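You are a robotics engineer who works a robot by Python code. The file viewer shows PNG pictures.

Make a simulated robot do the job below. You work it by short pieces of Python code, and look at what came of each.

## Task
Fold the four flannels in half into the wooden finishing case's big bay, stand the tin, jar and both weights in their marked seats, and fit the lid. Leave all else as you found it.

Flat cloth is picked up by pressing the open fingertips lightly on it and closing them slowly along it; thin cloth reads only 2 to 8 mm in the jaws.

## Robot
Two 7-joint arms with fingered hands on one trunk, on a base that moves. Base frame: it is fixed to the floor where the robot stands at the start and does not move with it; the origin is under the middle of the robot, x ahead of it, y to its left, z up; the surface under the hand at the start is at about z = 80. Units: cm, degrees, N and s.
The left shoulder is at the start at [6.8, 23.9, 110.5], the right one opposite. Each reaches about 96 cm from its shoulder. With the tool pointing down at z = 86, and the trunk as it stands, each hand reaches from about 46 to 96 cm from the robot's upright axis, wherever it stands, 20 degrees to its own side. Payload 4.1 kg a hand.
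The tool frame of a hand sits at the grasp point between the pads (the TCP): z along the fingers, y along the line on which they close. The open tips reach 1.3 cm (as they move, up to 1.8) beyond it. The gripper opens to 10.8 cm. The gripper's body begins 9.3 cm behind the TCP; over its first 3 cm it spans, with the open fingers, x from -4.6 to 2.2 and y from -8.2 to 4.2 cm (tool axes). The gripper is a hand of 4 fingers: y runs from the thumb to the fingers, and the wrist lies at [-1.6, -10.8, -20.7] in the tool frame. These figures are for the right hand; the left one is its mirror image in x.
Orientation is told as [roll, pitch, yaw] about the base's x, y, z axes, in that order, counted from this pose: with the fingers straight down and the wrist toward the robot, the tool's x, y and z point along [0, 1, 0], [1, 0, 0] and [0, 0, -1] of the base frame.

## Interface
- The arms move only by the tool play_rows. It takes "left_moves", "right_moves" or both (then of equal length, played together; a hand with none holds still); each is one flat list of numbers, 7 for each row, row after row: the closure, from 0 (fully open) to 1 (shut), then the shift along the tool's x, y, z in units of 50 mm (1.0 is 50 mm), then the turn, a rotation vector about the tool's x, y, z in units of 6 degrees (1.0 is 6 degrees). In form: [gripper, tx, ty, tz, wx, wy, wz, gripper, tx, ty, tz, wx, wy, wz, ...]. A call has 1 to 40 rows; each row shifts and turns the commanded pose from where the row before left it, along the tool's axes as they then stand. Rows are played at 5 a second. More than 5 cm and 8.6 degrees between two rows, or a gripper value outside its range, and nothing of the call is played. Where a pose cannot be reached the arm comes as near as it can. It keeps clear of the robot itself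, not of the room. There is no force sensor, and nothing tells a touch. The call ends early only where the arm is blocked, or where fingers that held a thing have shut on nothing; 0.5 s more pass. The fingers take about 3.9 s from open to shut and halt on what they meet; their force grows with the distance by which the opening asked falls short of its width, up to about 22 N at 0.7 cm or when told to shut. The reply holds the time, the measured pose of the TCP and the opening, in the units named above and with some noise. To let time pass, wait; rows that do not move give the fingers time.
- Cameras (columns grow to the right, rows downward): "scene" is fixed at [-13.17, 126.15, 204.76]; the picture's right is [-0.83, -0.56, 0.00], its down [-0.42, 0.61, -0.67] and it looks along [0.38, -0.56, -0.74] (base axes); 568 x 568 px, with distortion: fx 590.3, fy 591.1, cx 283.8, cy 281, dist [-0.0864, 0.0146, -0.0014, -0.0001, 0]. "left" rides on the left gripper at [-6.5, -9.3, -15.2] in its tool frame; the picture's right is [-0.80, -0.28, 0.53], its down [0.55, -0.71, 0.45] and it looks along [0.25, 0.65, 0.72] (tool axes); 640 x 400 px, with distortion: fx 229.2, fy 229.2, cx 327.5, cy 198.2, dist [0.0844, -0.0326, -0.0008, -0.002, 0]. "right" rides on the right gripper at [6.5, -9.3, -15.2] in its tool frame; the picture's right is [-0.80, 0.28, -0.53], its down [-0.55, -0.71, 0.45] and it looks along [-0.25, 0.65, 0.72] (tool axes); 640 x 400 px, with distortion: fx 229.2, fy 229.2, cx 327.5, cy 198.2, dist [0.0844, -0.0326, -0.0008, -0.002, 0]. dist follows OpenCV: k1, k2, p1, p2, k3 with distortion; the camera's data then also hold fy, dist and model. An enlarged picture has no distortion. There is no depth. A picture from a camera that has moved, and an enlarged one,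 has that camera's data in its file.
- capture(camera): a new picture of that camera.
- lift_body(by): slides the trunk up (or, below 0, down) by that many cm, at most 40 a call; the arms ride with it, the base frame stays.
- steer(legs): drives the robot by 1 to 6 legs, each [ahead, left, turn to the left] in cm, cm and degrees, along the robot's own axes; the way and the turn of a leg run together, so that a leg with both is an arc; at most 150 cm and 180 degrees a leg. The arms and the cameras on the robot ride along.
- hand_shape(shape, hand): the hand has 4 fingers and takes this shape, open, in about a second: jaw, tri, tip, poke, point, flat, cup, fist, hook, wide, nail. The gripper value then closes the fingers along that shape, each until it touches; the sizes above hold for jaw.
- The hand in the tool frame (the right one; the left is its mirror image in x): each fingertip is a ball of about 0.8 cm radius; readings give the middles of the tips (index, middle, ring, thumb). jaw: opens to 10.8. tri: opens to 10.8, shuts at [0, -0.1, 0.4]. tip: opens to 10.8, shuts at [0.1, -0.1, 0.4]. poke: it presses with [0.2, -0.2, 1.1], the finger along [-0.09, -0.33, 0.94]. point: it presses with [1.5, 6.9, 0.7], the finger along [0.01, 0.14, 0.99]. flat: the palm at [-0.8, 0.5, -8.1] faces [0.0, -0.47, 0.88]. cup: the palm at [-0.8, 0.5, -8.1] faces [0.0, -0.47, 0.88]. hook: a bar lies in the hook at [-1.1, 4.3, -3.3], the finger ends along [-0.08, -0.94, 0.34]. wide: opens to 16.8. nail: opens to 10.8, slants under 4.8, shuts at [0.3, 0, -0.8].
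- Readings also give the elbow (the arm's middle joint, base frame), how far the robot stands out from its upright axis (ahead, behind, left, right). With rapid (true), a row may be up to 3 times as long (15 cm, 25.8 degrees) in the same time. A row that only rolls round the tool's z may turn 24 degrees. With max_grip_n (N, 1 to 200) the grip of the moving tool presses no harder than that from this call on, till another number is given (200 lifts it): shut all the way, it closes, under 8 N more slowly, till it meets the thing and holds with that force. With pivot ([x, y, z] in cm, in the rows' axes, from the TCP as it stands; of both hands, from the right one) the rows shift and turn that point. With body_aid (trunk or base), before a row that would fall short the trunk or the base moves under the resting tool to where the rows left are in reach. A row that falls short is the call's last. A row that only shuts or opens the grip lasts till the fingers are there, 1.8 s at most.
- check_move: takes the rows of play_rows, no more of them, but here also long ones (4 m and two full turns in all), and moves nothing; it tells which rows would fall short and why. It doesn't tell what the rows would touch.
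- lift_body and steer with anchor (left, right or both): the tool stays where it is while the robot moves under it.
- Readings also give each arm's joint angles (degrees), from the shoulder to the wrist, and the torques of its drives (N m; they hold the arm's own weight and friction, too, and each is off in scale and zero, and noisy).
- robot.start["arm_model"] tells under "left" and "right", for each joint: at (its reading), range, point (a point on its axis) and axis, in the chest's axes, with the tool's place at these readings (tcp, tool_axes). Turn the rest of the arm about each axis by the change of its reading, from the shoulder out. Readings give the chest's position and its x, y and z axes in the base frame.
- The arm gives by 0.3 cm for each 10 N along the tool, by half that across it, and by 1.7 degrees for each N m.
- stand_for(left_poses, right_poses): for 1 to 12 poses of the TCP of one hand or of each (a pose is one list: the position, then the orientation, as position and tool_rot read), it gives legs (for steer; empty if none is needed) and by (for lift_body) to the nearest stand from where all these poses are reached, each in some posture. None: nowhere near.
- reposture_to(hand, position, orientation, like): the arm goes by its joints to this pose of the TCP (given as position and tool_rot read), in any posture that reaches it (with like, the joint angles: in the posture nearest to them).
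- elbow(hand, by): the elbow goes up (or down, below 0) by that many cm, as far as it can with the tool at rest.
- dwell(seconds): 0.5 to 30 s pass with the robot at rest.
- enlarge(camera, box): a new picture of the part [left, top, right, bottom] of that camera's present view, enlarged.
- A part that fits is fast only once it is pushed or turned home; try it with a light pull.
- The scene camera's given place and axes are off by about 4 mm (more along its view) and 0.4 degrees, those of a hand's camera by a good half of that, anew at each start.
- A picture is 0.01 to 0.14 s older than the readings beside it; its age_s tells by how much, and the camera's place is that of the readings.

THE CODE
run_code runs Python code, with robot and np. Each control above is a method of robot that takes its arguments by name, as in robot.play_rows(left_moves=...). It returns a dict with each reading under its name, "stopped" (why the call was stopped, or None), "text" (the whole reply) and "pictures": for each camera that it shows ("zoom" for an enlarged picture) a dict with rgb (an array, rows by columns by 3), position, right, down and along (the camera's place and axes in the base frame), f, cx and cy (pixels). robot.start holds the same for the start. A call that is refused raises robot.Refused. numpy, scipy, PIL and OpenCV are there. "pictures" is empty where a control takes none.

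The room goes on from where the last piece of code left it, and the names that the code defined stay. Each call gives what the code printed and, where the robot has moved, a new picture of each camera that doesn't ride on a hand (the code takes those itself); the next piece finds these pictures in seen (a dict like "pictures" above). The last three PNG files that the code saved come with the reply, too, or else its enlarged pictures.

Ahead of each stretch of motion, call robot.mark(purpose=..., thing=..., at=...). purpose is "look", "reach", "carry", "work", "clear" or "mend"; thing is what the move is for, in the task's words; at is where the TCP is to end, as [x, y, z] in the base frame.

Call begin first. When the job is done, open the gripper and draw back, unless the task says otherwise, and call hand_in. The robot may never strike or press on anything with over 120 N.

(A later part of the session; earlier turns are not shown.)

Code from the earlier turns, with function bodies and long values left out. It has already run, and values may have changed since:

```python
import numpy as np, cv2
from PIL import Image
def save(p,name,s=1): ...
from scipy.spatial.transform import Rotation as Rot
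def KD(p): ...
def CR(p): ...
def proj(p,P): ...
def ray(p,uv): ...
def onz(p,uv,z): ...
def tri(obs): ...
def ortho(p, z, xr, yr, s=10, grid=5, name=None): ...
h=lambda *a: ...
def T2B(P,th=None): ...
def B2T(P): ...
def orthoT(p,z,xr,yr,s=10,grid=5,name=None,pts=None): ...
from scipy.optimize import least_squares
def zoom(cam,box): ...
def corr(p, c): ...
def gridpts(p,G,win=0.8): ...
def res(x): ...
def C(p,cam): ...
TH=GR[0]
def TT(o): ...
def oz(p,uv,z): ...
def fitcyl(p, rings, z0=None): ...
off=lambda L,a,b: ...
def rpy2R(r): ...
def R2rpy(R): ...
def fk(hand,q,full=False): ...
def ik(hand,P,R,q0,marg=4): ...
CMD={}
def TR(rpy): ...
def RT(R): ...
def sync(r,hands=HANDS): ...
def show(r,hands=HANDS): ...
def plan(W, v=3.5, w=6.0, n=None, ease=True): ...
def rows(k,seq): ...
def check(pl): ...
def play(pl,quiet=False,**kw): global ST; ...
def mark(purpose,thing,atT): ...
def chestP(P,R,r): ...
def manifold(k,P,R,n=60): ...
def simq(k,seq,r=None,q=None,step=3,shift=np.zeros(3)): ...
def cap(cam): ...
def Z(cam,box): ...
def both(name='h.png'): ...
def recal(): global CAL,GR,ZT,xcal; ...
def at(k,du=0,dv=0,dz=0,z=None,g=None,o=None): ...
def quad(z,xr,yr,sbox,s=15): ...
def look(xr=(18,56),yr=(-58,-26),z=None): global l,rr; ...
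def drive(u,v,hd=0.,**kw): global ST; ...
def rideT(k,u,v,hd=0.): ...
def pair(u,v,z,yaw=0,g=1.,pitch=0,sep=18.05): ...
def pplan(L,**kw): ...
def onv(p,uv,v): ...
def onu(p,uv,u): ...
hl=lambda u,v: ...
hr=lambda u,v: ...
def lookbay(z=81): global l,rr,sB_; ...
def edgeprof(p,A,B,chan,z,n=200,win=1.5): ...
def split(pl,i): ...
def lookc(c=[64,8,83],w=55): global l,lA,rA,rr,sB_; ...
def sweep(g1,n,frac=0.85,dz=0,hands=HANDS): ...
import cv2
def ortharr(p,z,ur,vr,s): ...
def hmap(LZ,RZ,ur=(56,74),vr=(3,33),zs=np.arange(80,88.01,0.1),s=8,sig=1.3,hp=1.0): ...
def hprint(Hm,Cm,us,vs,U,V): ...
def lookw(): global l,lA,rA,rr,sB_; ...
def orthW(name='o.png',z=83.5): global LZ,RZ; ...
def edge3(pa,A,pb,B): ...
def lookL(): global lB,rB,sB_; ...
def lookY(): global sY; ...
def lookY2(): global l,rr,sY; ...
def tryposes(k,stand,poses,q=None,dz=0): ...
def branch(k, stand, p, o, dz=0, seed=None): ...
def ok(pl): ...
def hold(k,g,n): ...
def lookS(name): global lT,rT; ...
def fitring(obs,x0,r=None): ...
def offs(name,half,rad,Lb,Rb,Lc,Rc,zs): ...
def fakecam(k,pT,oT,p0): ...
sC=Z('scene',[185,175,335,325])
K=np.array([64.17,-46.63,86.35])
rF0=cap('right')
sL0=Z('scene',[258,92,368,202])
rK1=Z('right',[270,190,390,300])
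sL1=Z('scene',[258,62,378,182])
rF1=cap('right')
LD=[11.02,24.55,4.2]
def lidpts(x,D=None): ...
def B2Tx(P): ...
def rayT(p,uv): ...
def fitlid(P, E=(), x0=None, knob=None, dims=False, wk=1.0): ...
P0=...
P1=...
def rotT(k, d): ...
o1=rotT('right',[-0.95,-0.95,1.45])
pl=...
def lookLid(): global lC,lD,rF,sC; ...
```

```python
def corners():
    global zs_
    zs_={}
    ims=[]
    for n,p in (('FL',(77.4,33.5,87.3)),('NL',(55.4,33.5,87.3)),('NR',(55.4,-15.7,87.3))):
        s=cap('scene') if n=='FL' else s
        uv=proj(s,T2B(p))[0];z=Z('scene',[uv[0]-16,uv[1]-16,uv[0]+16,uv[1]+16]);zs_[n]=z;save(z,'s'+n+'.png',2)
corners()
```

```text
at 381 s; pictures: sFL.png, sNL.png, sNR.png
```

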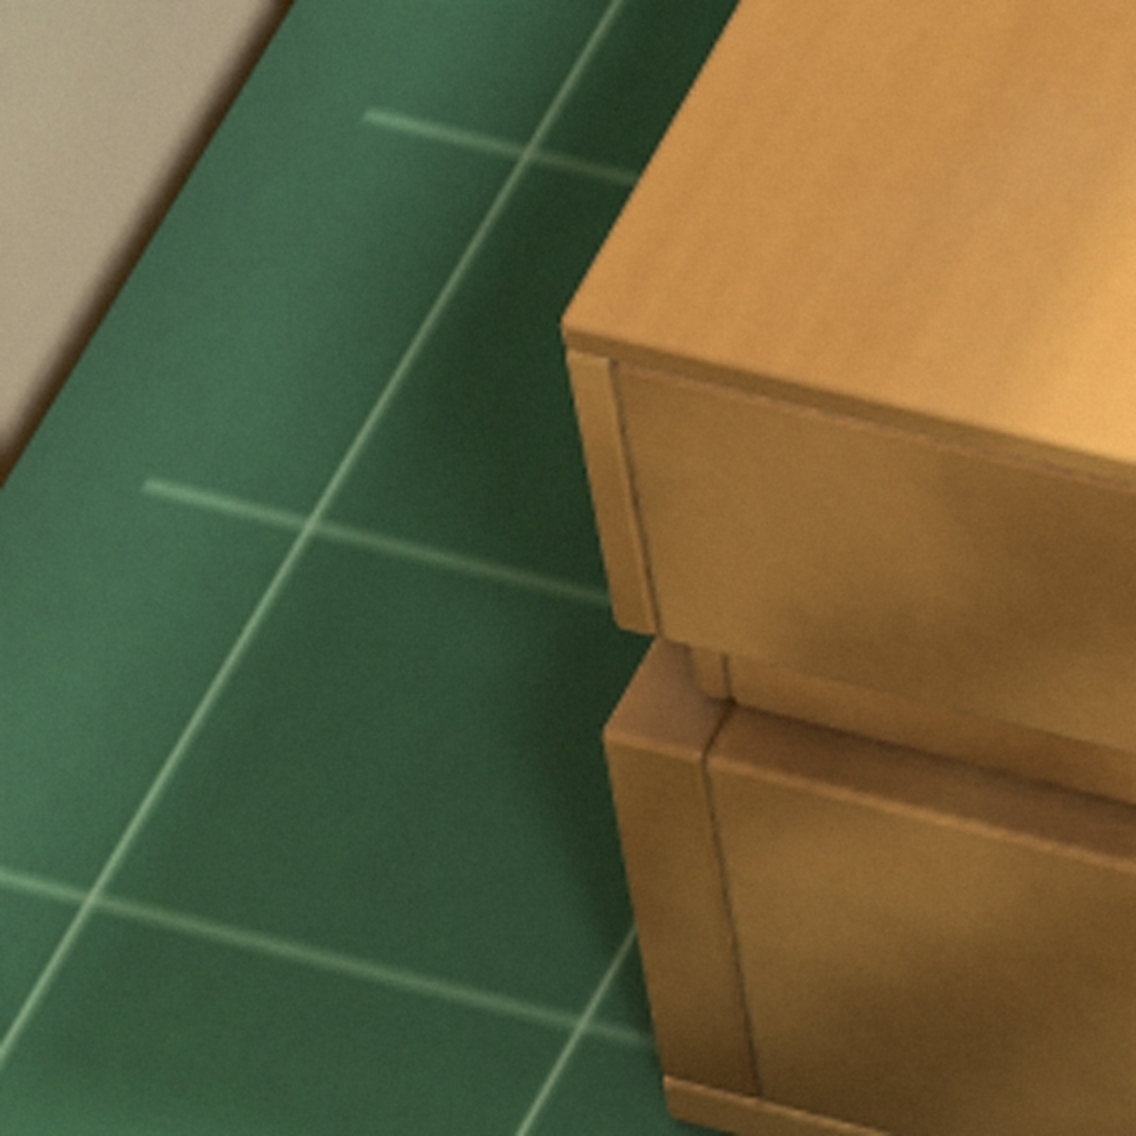

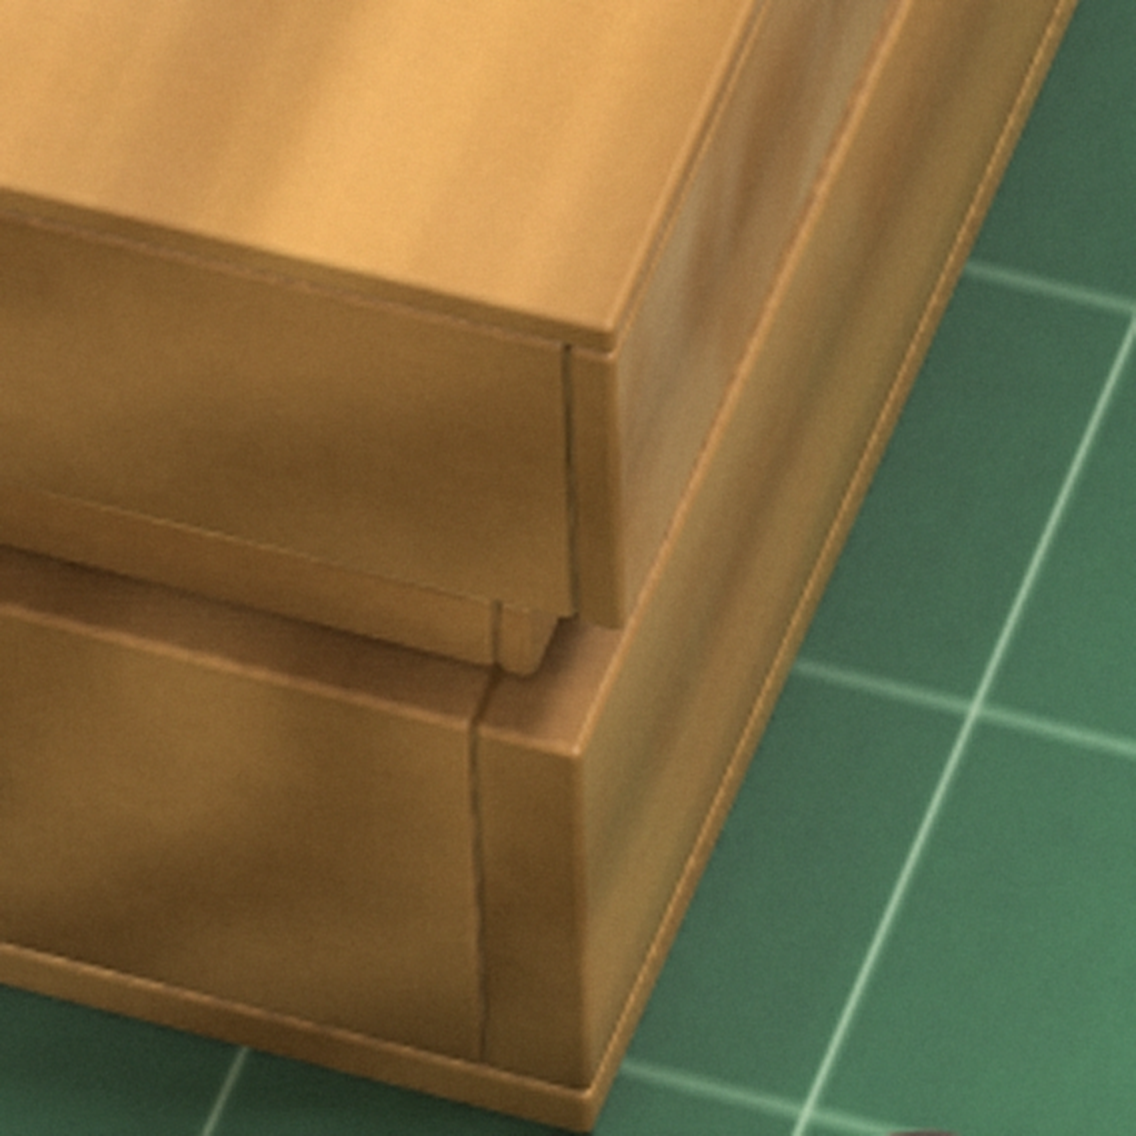

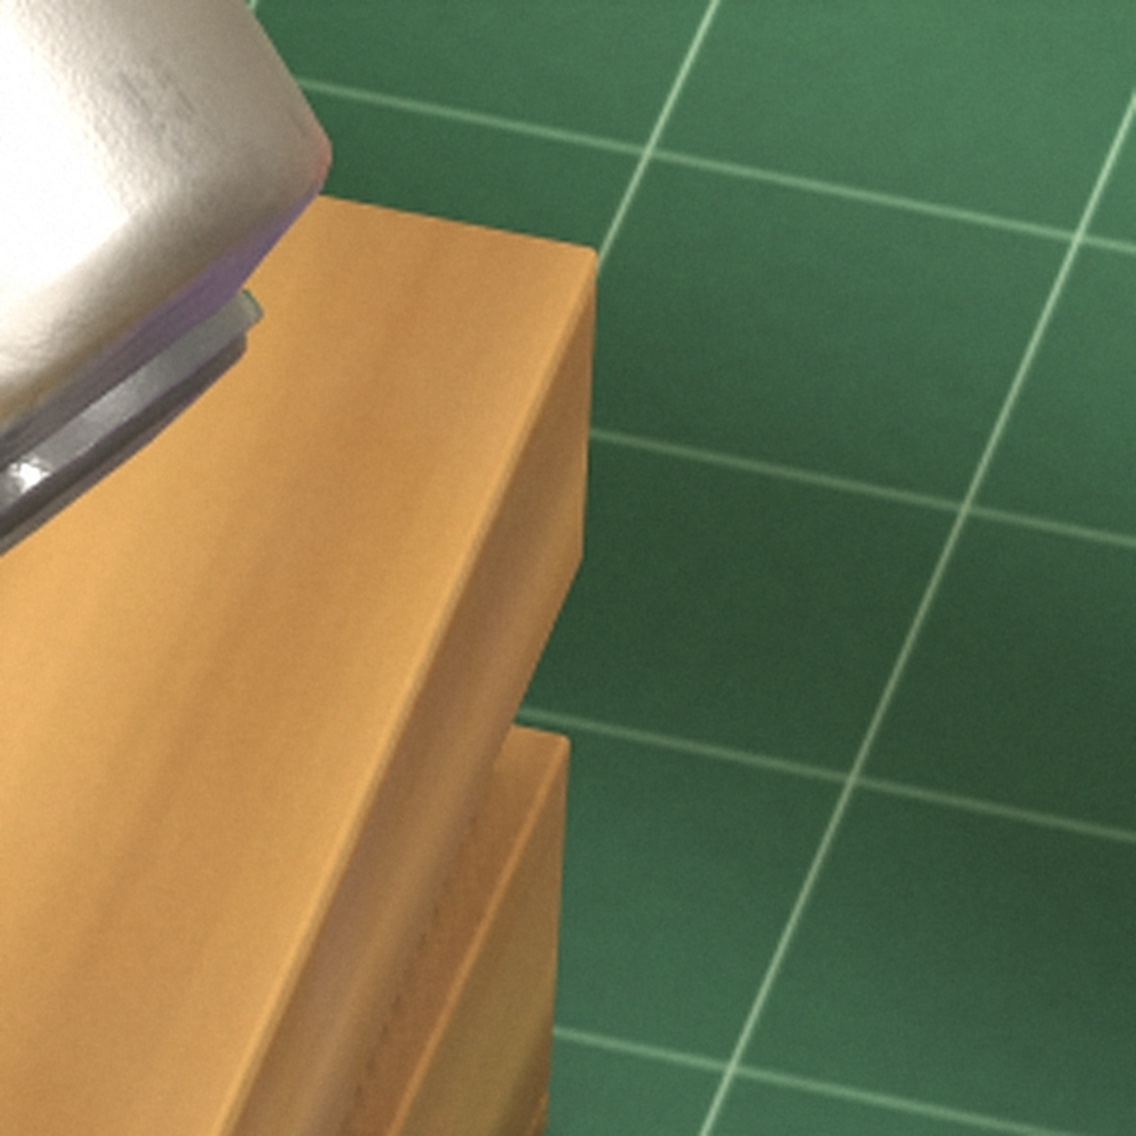

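```python
d15=lambda a,b:(np.array([a,b])+.5)/1.5-.5
Pl=[(zs_['FL'],h(561,322),'tFL'),(zs_['FL'],h(617,629),'bFL'),(zs_['NL'],h(613,333),'tNL'),(zs_['NL'],h(622,631),'bNL'),(zs_['NR'],h(598,250),'tNR'),(zs_['NR'],h(582,560),'bNR'),(sC,h(508,6),'tFR'),
    (lC,h(174,427),'tFL'),(lC,h(672,311),'tNL'),(lC,h(265,524),'bFL'),(lC,h(775,475),'bNL')]
El=[(lC,h(1113,0),'bNL','bNR'),(lD,d15(512,0),'bNL','bNR'),(lD,d15(92,594),'bNL','bNR')]
xl,e=fitlid(Pl,El,x0=np.array([66.4,8.9,87,0,0,0]));print('lid',xl,e)
Pc=[(zs_['FL'],h(603,734),'bFL'),(zs_['NL'],h(579,753),'bNL'),(zs_['NR'],h(570,738),'bNR'),(lC,h(299,563),'bFL'),(lC,h(807,542),'bNL')]
Ec=[(lC,h(1195,0),'bNL','bNR'),(lD,d15(138,594),'bNL','bNR'),(lD,d15(562,0),'bNL','bNR')]
xc,e=fitlid(Pc,Ec,x0=np.array([66.4,8.9,85.1,0,0,0]));print('case',xc,e)
print('diff',(xl-xc).round(2))
for n,a,b in (('FL',(lC,h(265,524)),(zs_['FL'],h(617,629))),('NL',(lC,h(775,475)),(zs_['NL'],h(622,631))),('cFL',(lC,h(299,563)),(zs_['FL'],h(603,734))),('cNL',(lC,h(807,542)),(zs_['NL'],h(579,753)))): print(n,TT([a,b]))
print('with right cam',fitlid(Pl+[(rF,np.array([751,1122-595.5])/1.5,'tNR')],El+[(rF,np.array([0,707-595.5])/1.5,'tFL','tFR'),(rF,np.array([520,851-595.5])/1.5,'tFL','tFR')],x0=xl))
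```

```text
lid [66.23  9.06 87.17 -0.74  0.23  0.23] 0.189
case [66.42  9.07 85.32 -0.11  0.41 -0.21] 0.225
diff [-0.19 -0.01  1.85 -0.63 -0.18  0.44]
FL (array([77.12, 33.63, 86.92]), [0.1, 0.1])
NL (array([55.06, 33.68, 87.08]), [0.01, 0.01])
cFL (array([77.56, 33.47, 85.14]), [0.07, 0.07])
cNL (array([55.49, 33.62, 85.23]), [0.03, 0.03])
with right cam (array([66.26,  9.02, 87.11, -0.65,  0.32,  0.25]), np.float64(0.19))
at 381 s; pictures: none, as the robot has not moved
```

```python
best=[]
for a in (10.98,11.02,11.06):
  for b in (24.55,24.62,24.7):
    for c in (4.1,4.2,4.3):
        LD=[a,b,c];x1,e1=fitlid(Pl,El,x0=xl);x2,e2=fitlid(Pc,Ec,x0=xc);best.append((round(e1+e2,3),a,b,c,(x1-x2).round(2).tolist(),x2.tolist()))
best.sort()
for b in best[:6]: print(b)
LD=list(best[0][1:4])
# scene-only check: offsets across the line of sight at each corner, for the known gap
def perp(p,uv1,uv2,z1,z2): return (oz(p,[uv1],z1)[0]-oz(p,[uv2],z2)[0])[:2].round(2)
for g in (1.6,1.85,2.1):
    print(g,'FL',perp(zs_['FL'],h(617,629),h(603,734),85.1+g,85.1),'NL',perp(zs_['NL'],h(622,631),h(579,753),85.1+g,85.1),'NR',perp(zs_['NR'],h(582,560),h(570,738),85.1+g,85.1))
```

```text
(np.float64(0.356), 10.98, 24.55, 4.1, [-0.18, -0.01, 1.9, -0.63, -0.22, 0.47], [66.4, 9.07, 85.33, -0.12, 0.32, -0.22])
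(np.float64(0.361), 11.02, 24.55, 4.1, [-0.19, -0.02, 1.9, -0.64, -0.23, 0.44], [66.42, 9.07, 85.32, -0.11, 0.41, -0.21])
(np.float64(0.365), 11.06, 24.55, 4.1, [-0.21, -0.02, 1.9, -0.65, -0.24, 0.42], [66.45, 9.06, 85.31, -0.1, 0.5, -0.2])
(np.float64(0.39), 10.98, 24.62, 4.1, [-0.17, -0.01, 1.89, -0.62, -0.23, 0.47], [66.41, 9.01, 85.29, -0.01, 0.33, -0.18])
(np.float64(0.395), 11.02, 24.62, 4.1, [-0.19, -0.01, 1.89, -0.63, -0.24, 0.44], [66.44, 9.0, 85.28, 0.0, 0.42, -0.17])
(np.float64(0.404), 11.06, 24.62, 4.1, [-0.2, -0.02, 1.89, -0.64, -0.25, 0.42], [66.46, 9.0, 85.27, 0.01, 0.51, -0.16])
1.6 FL [-0.36  0.05] NL [-0.37 -0.18] NR [ 0.2  -0.93]
1.85 FL [-0.48  0.24] NL [-0.44  0.02] NR [ 0.13 -0.64]
2.1 FL [-0.59  0.44] NL [-0.51  0.21] NR [ 0.06 -0.34]
at 381 s; pictures: none, as the robot has not moved
```

```python
LD=[11.02,24.58,4.12]
o2=rotT('right',[0.65,0.2,-0.47])
pl=plan({'right':[at('right',0.23,-0.07,-0.7,o=o2)]},n=4)
r=play(pl)
lookLid();corners()
def mosaic():
    ims=[Image.fromarray(zs_[n]['rgb']) for n in ('FL','NL','NR')]
    W=Image.new('RGB',(568*2,568*2))
    W.paste(ims[0],(0,0));W.paste(ims[1],(568,0));W.paste(ims[2],(0,568));W.paste(Image.fromarray(sC['rgb']),(568,568));W.save('m.png')
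mosaic();save(lC,'a.png',2)
Image.fromarray(np.vstack([lD['rgb'],rF['rgb']])).resize((960,1195),Image.LANCZOS).save('h.png')
```

```text
t 381.9 stopped None base [-0.23 17.32] 0.18 chest z 110.37
right T [66.51  8.84 92.97] [ -0.2   -0.9  -28.92] cmd [66.44  8.93 93.  ] w 1.71 elbow [ 44.97 -18.7  116.5 ]
   q [88.2, 43.2, -71.8, 92.8, -121.9, 95.5, -85.6] tq [22.94, 8.55, 11.32, -2.64, -0.5, 0.09, -0.01]
   tips [[1.0, 1.38, 0.37], [-1.09, 1.39, 0.4], [-2.71, 0.87, 0.09], [-0.14, -2.14, 0.23]]
(397, 640, 3)
at 382 s; pictures: scene, m.png, a.png, h.png
```

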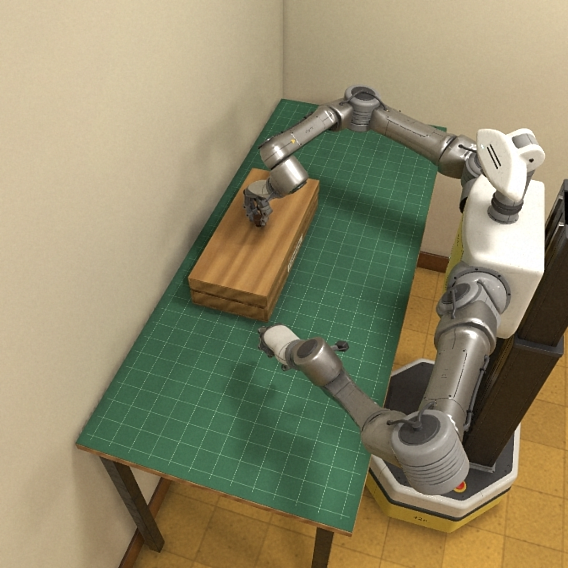

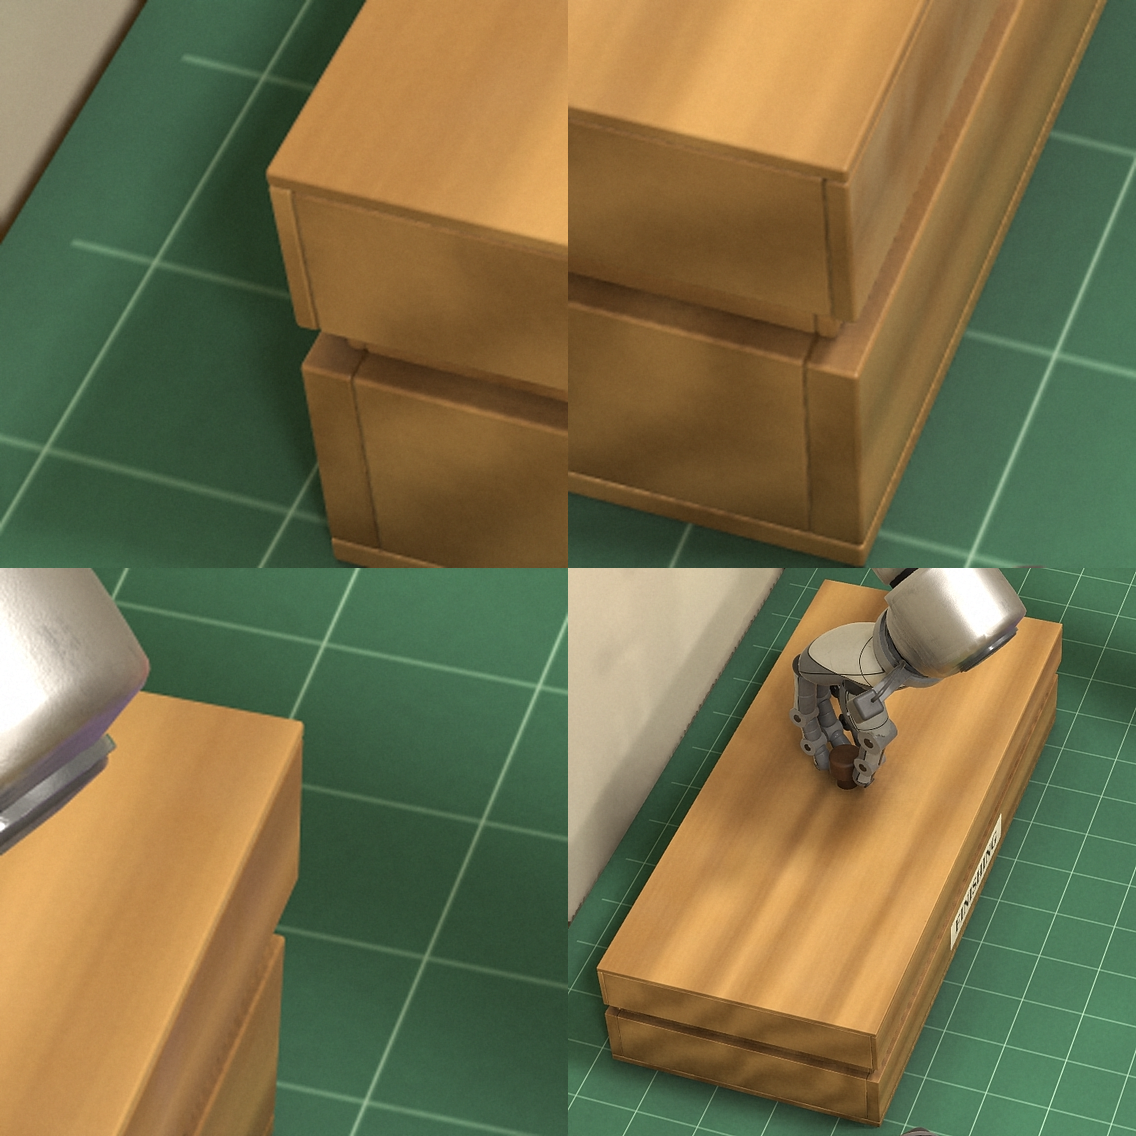

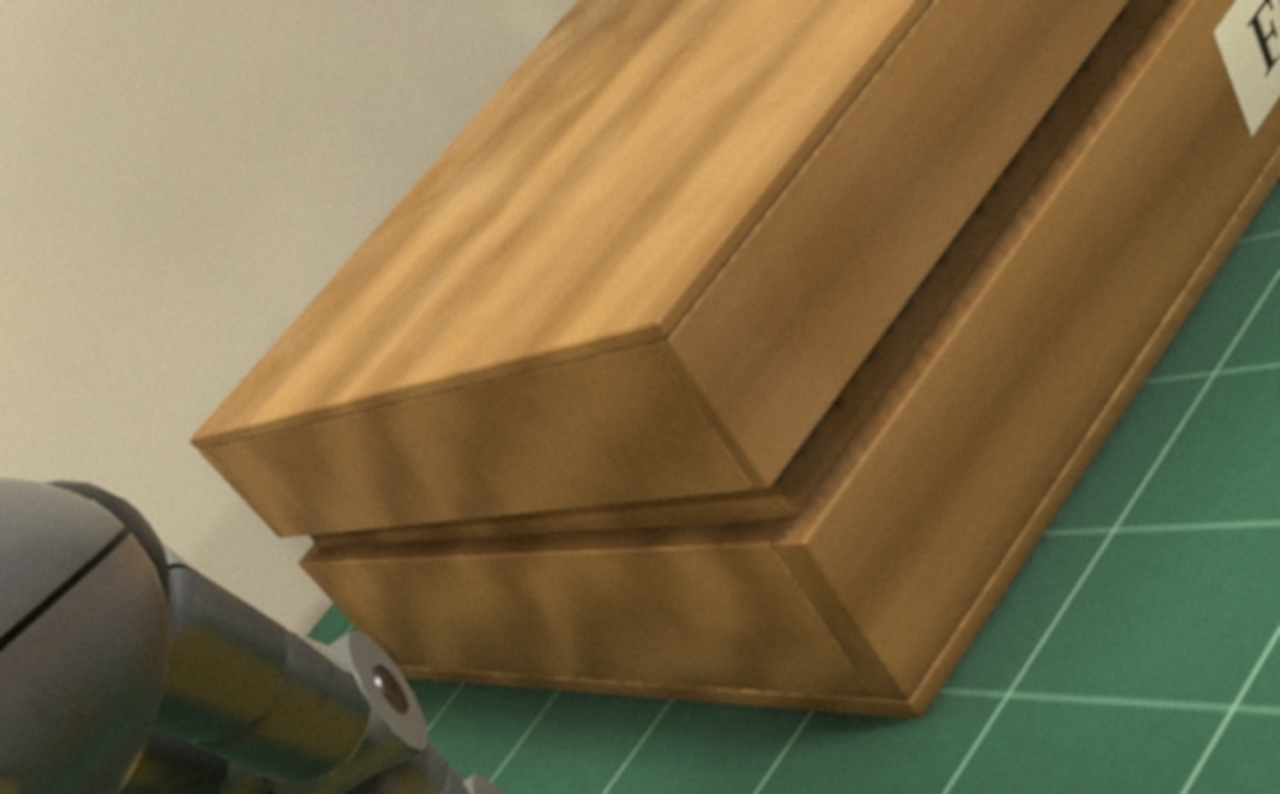

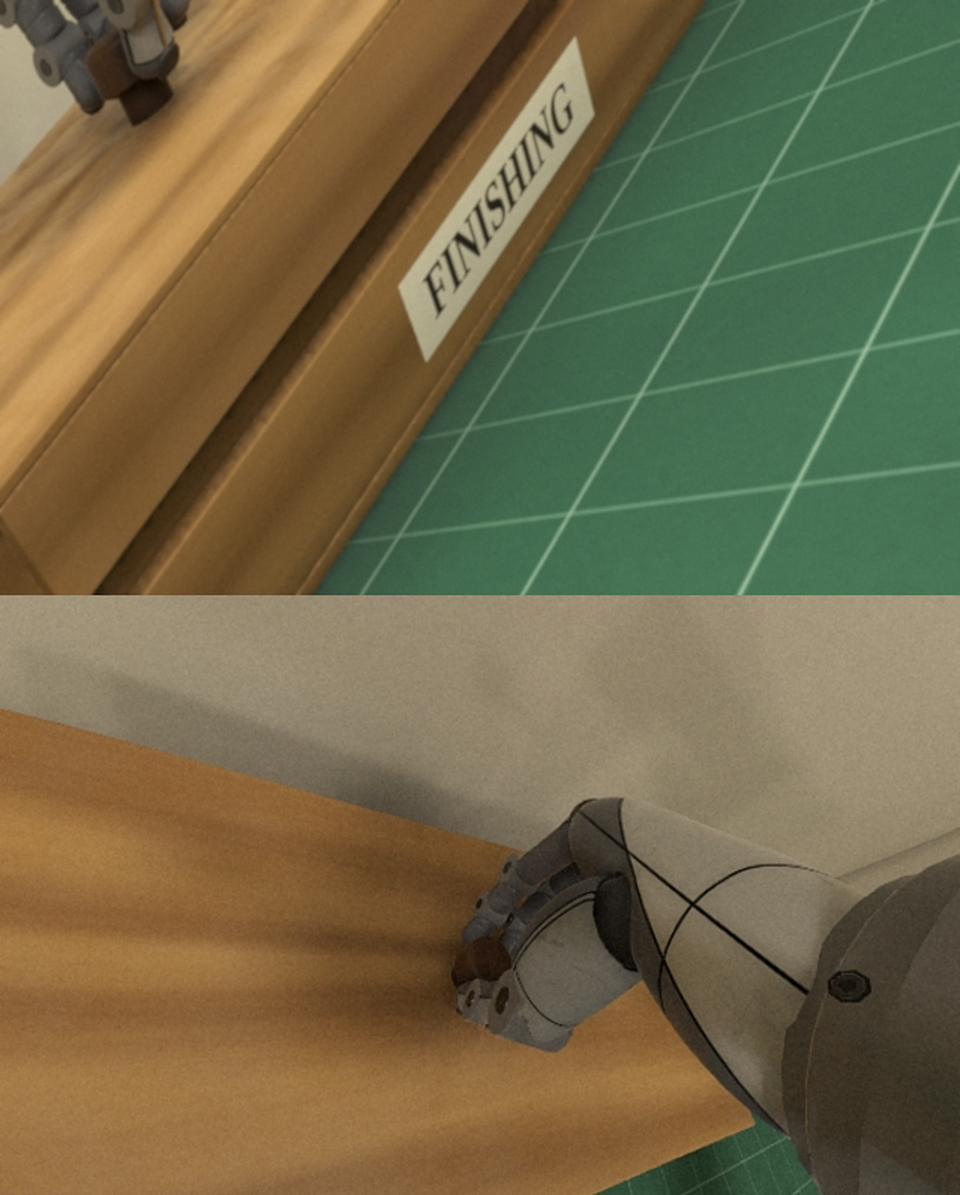

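```python
A=lambda a,b:np.array([a,b],float)
Pl=[(zs_['FL'],A(267,175),'tFL'),(zs_['FL'],A(299,328),'bFL'),(zs_['NL'],A(280,172),'tNL'),(zs_['NL'],A(285,321),'bNL'),(zs_['NR'],A(304,154),'tNR'),(zs_['NR'],A(298,311),'bNR'),(sC,A(260,11),'tFR'),
    (lC,h(190,439),'tFL'),(lC,h(663,331),'tNL'),(lC,h(279,536),'bFL'),(lC,h(770,487),'bNL')]
El=[(lC,h(1128,0),'bNL','bNR'),(lD,d15(530,0),'bNL','bNR'),(lD,d15(96,594),'bNL','bNR')]
xl,e=fitlid(Pl,El,x0=np.array([66.4,8.9,87,0,0,0]));print('lid',xl,e)
xc,e=fitlid(Pc,Ec,x0=xc);print('case',xc,e);print('diff',(xl-xc).round(2))
for g in (1.0,1.25,1.5):
    print(g,'FL',perp(zs_['FL'],A(299,328),h(603,734),85.1+g,85.1),'NL',perp(zs_['NL'],A(285,321),h(579,753),85.1+g,85.1),'NR',perp(zs_['NR'],A(298,311),h(570,738),85.1+g,85.1))
for n,a,b in (('FL',(lC,h(279,536)),(zs_['FL'],A(299,328))),('NL',(lC,h(770,487)),(zs_['NL'],A(285,321)))): print(n,TT([a,b]))
```

```text
lid [66.28  8.92 86.48 -0.26  1.24 -0.57] 0.153
case [66.43  9.04 85.3  -0.06  0.42 -0.19] 0.238
diff [-0.15 -0.12  1.18 -0.2   0.82 -0.38]
1.0 FL [-0.06 -0.06] NL [ 0.18 -0.38] NR [-0.05 -0.72]
1.25 FL [-0.17  0.13] NL [ 0.11 -0.19] NR [-0.12 -0.42]
1.5 FL [-0.29  0.32] NL [0.04 0.  ] NR [-0.19 -0.12]
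FL (array([77.47, 33.43, 86.22]), [0.1, 0.1])
NL (array([55.55, 33.6 , 86.68]), [0.02, 0.02])
at 382 s; pictures: none, as the robot has not moved
```

```python
old=(lC['rgb'].astype(float),zs_['NR']['rgb'].astype(float))
import time;time.sleep(1.0)
lookLid();corners();mosaic();save(lC,'a.png',2)
print(abs(cv2.GaussianBlur(old[0]-lC['rgb'],(0,0),1.5)).max(),abs(cv2.GaussianBlur(old[1]-zs_['NR']['rgb'],(0,0),1.5)).max())
rK2=Z('right',[270,190,390,300]);save(rK2,'b.png',2)
```

```text
(397, 640, 3)
17.496547711615154 4.373241542333289
at 382 s; pictures: m.png, a.png, b.png
```

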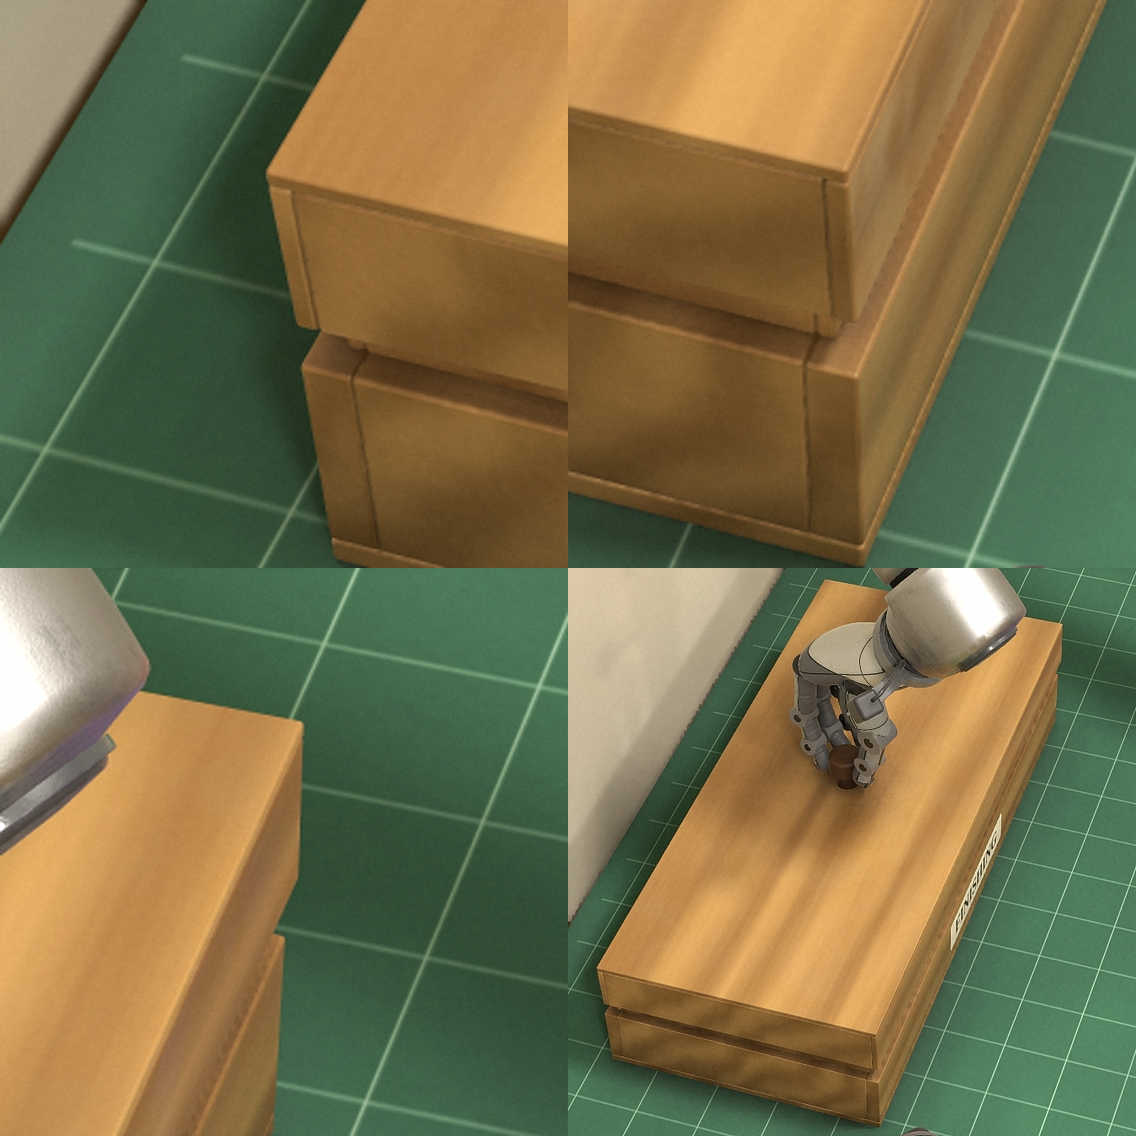

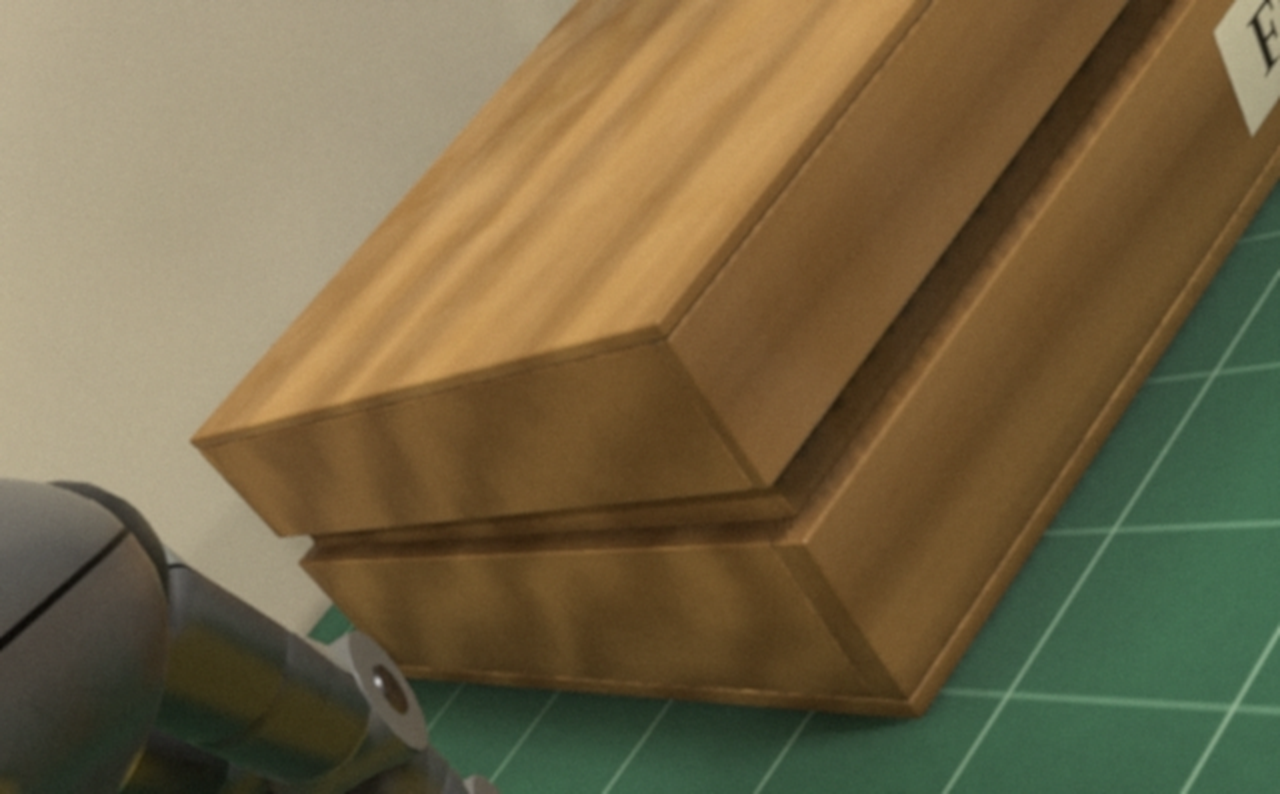

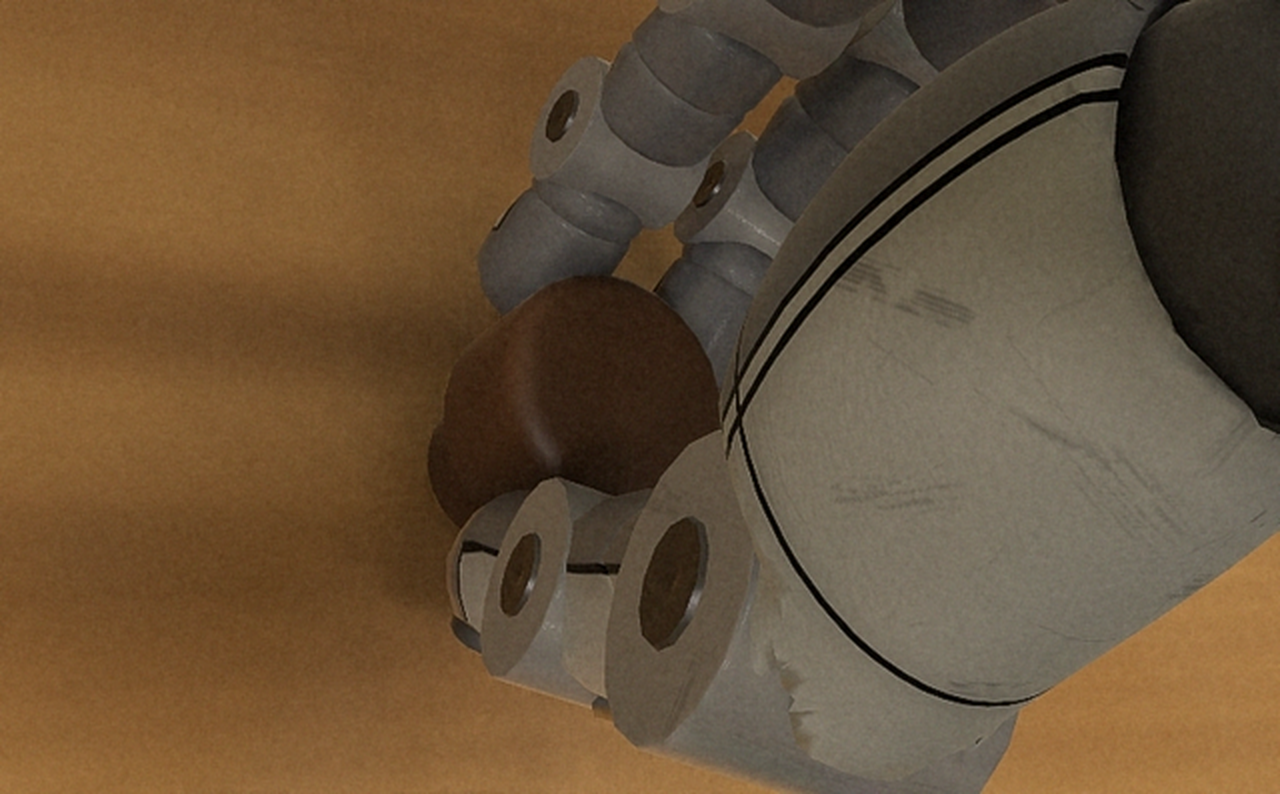

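```python
o3=rotT('right',[0.15,-0.8,0.25])
pl=plan({'right':[at('right',0.04,0.05,-0.2,o=o3),at('right',0.04,0.05,-0.95,o=o3)]},n=7)
r=play(pl)
lookLid();corners();mosaic();save(lC,'a.png',2)
Image.fromarray(np.vstack([lD['rgb'],rF['rgb']])).resize((960,1195),Image.LANCZOS).save('h.png')
```

```text
t 383.8 stopped None base [-0.23 17.32] 0.18 chest z 110.39
right T [66.55  8.94 92.66] [  0.5   -1.5  -28.92] cmd [66.48  8.98 92.05] w 1.76 elbow [ 44.97 -18.7  116.2 ]
   q [87.9, 43.1, -72.0, 93.1, -122.8, 94.9, -84.9] tq [18.04, 5.76, 6.18, -1.96, 0.9, 0.14, -0.18]
   tips [[1.04, 1.26, 0.44], [-0.93, 1.44, 0.29], [-2.71, 0.87, 0.09], [-0.14, -2.14, 0.23]]
(397, 640, 3)
at 384 s; pictures: scene, m.png, a.png, h.png
```

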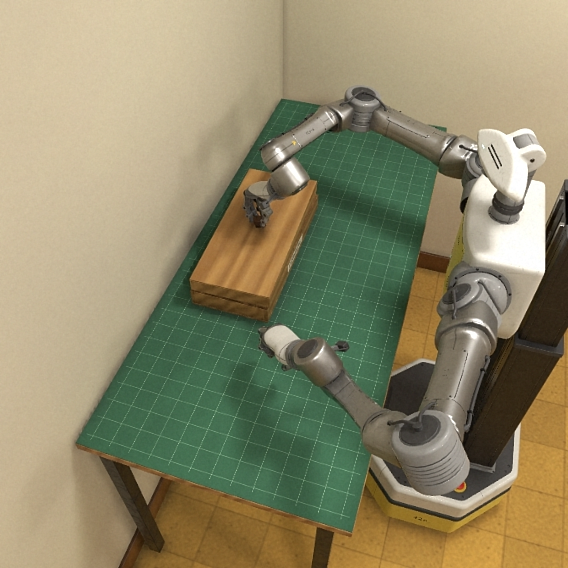

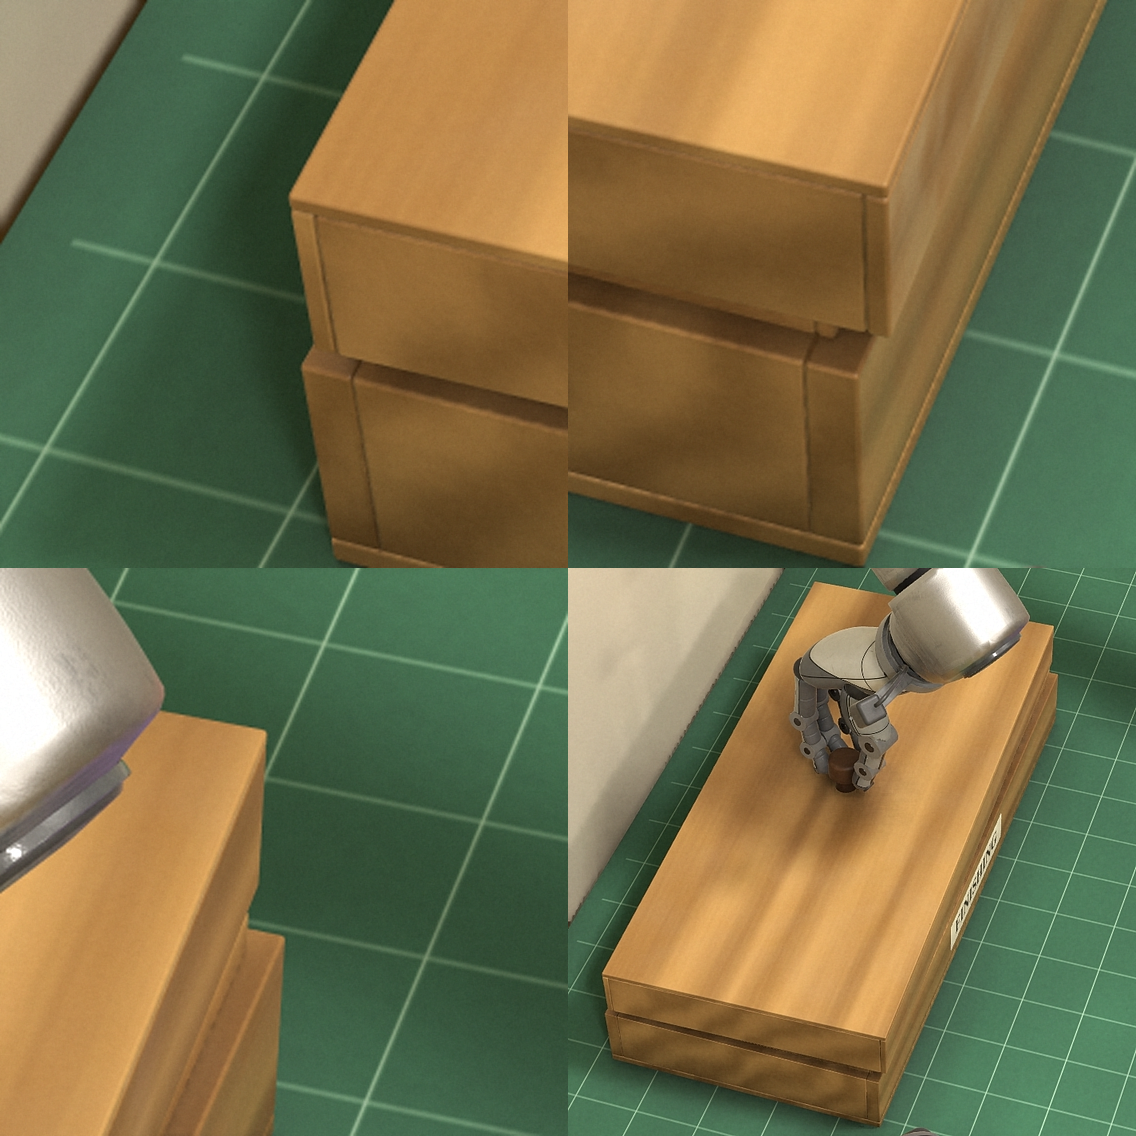

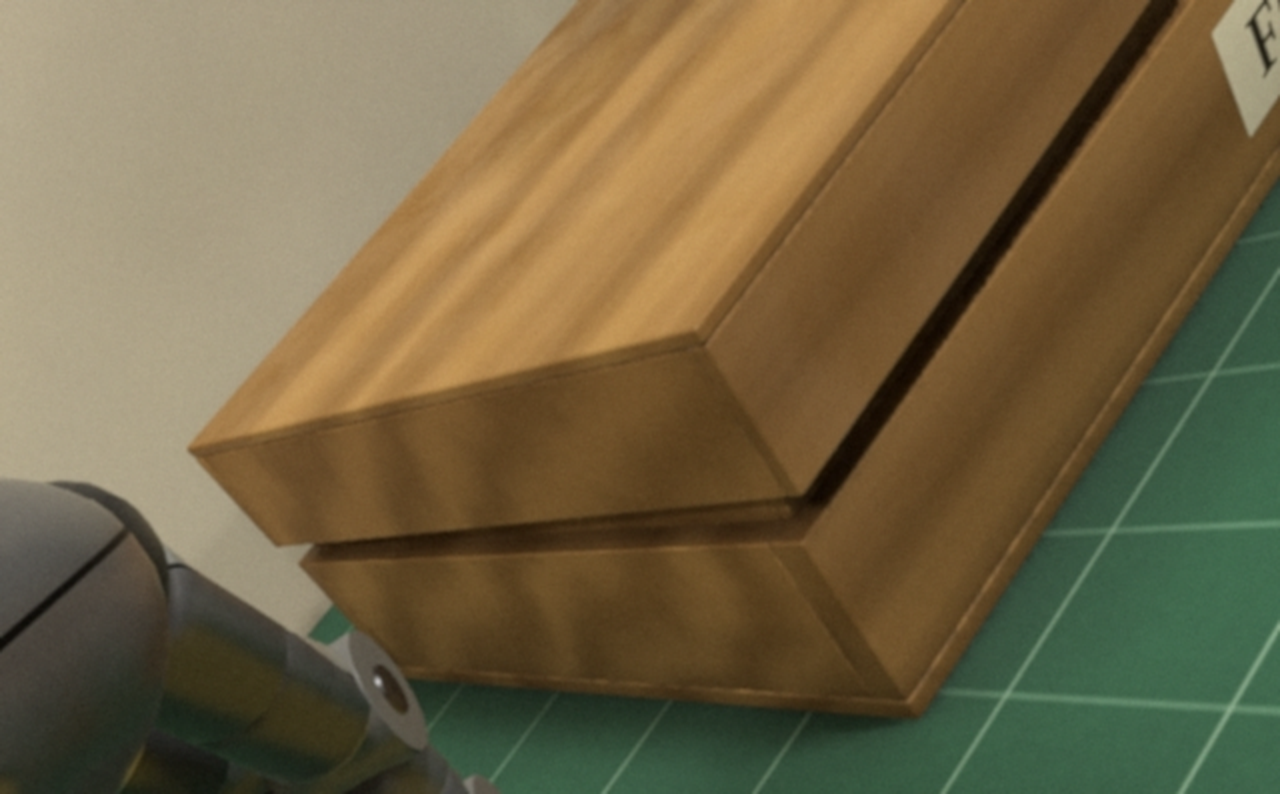

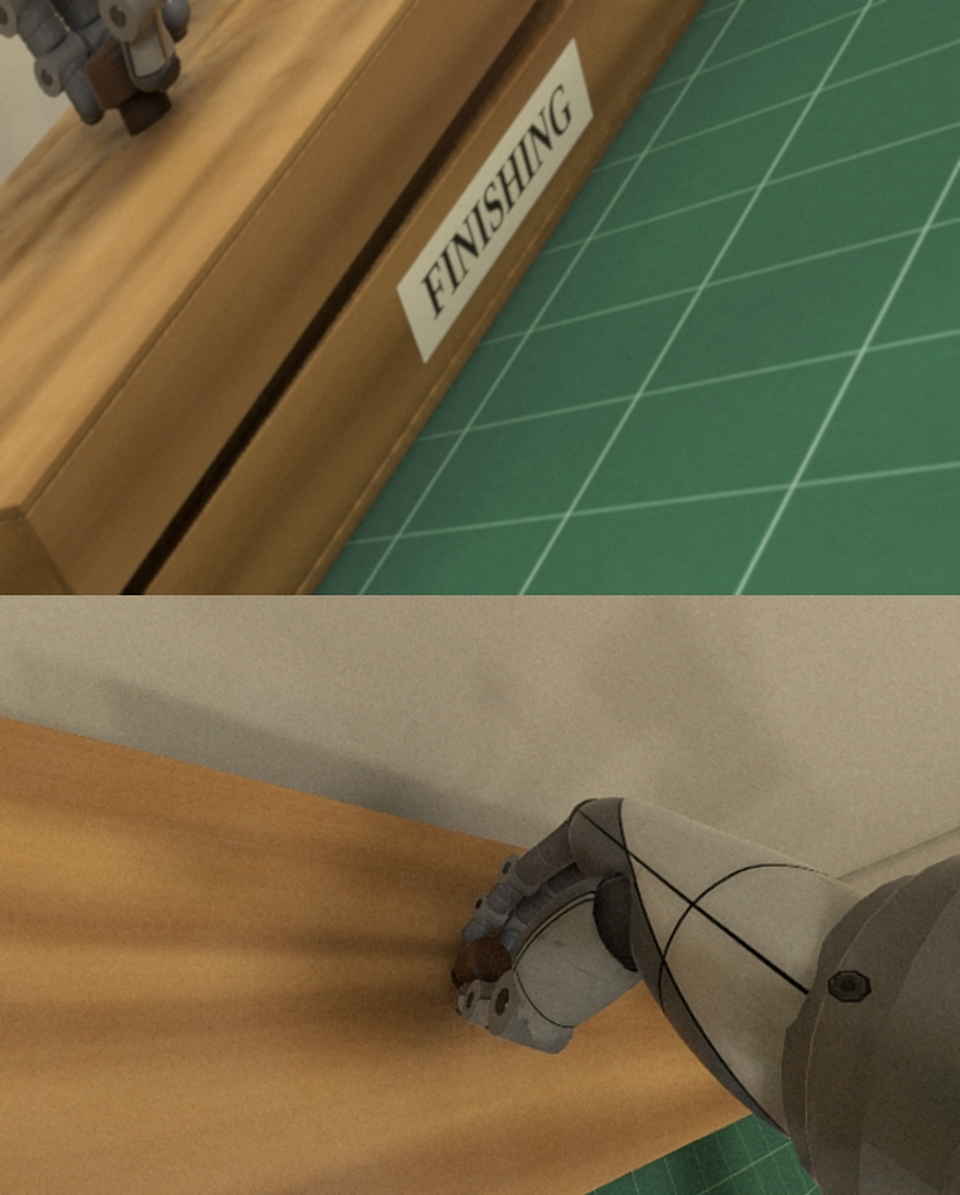

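```python
def fitnow(FL,NL,NR,tFR,Lc,e1,e2,e3):
    Pl=[(zs_['FL'],A(*FL[0]),'tFL'),(zs_['NL'],A(*NL[0]),'tNL'),(zs_['NR'],A(*NR[0]),'tNR'),(sC,A(*tFR),'tFR')]
    for n,q in (('FL',FL),('NL',NL),('NR',NR)):
        if len(q)>1: Pl.append((zs_[n],A(*q[1]),'b'+n))
    Pl+=[(lC,h(*q),n) for n,q in zip(('tFL','tNL','bFL','bNL'),Lc)]
    El=[(lC,h(*e1),'bNL','bNR'),(lD,d15(*e2),'bNL','bNR'),(lD,d15(*e3),'bNL','bNR')]
    x,e=fitlid(Pl,El,x0=np.array([66.4,8.9,86,0,0,0]));print('lid',x,e,'diff',(x-xc).round(2));return x
xl=fitnow([(289,199),(318,350)],[(318,189),(319,338)],[(267,162),(259,315)],(246,14),[(188,449),(700,338),(276,546),(803,496)],(1148,0),(535,0),(120,594))
rK3=Z('right',[270,190,390,300]);save(rK3,'b.png',2)
```

```text
lid [66.5   9.1  86.24 -0.08  0.15  1.22] 0.152 diff [ 0.07  0.06  0.94 -0.02 -0.27  1.41]
at 384 s; pictures: b.png
```

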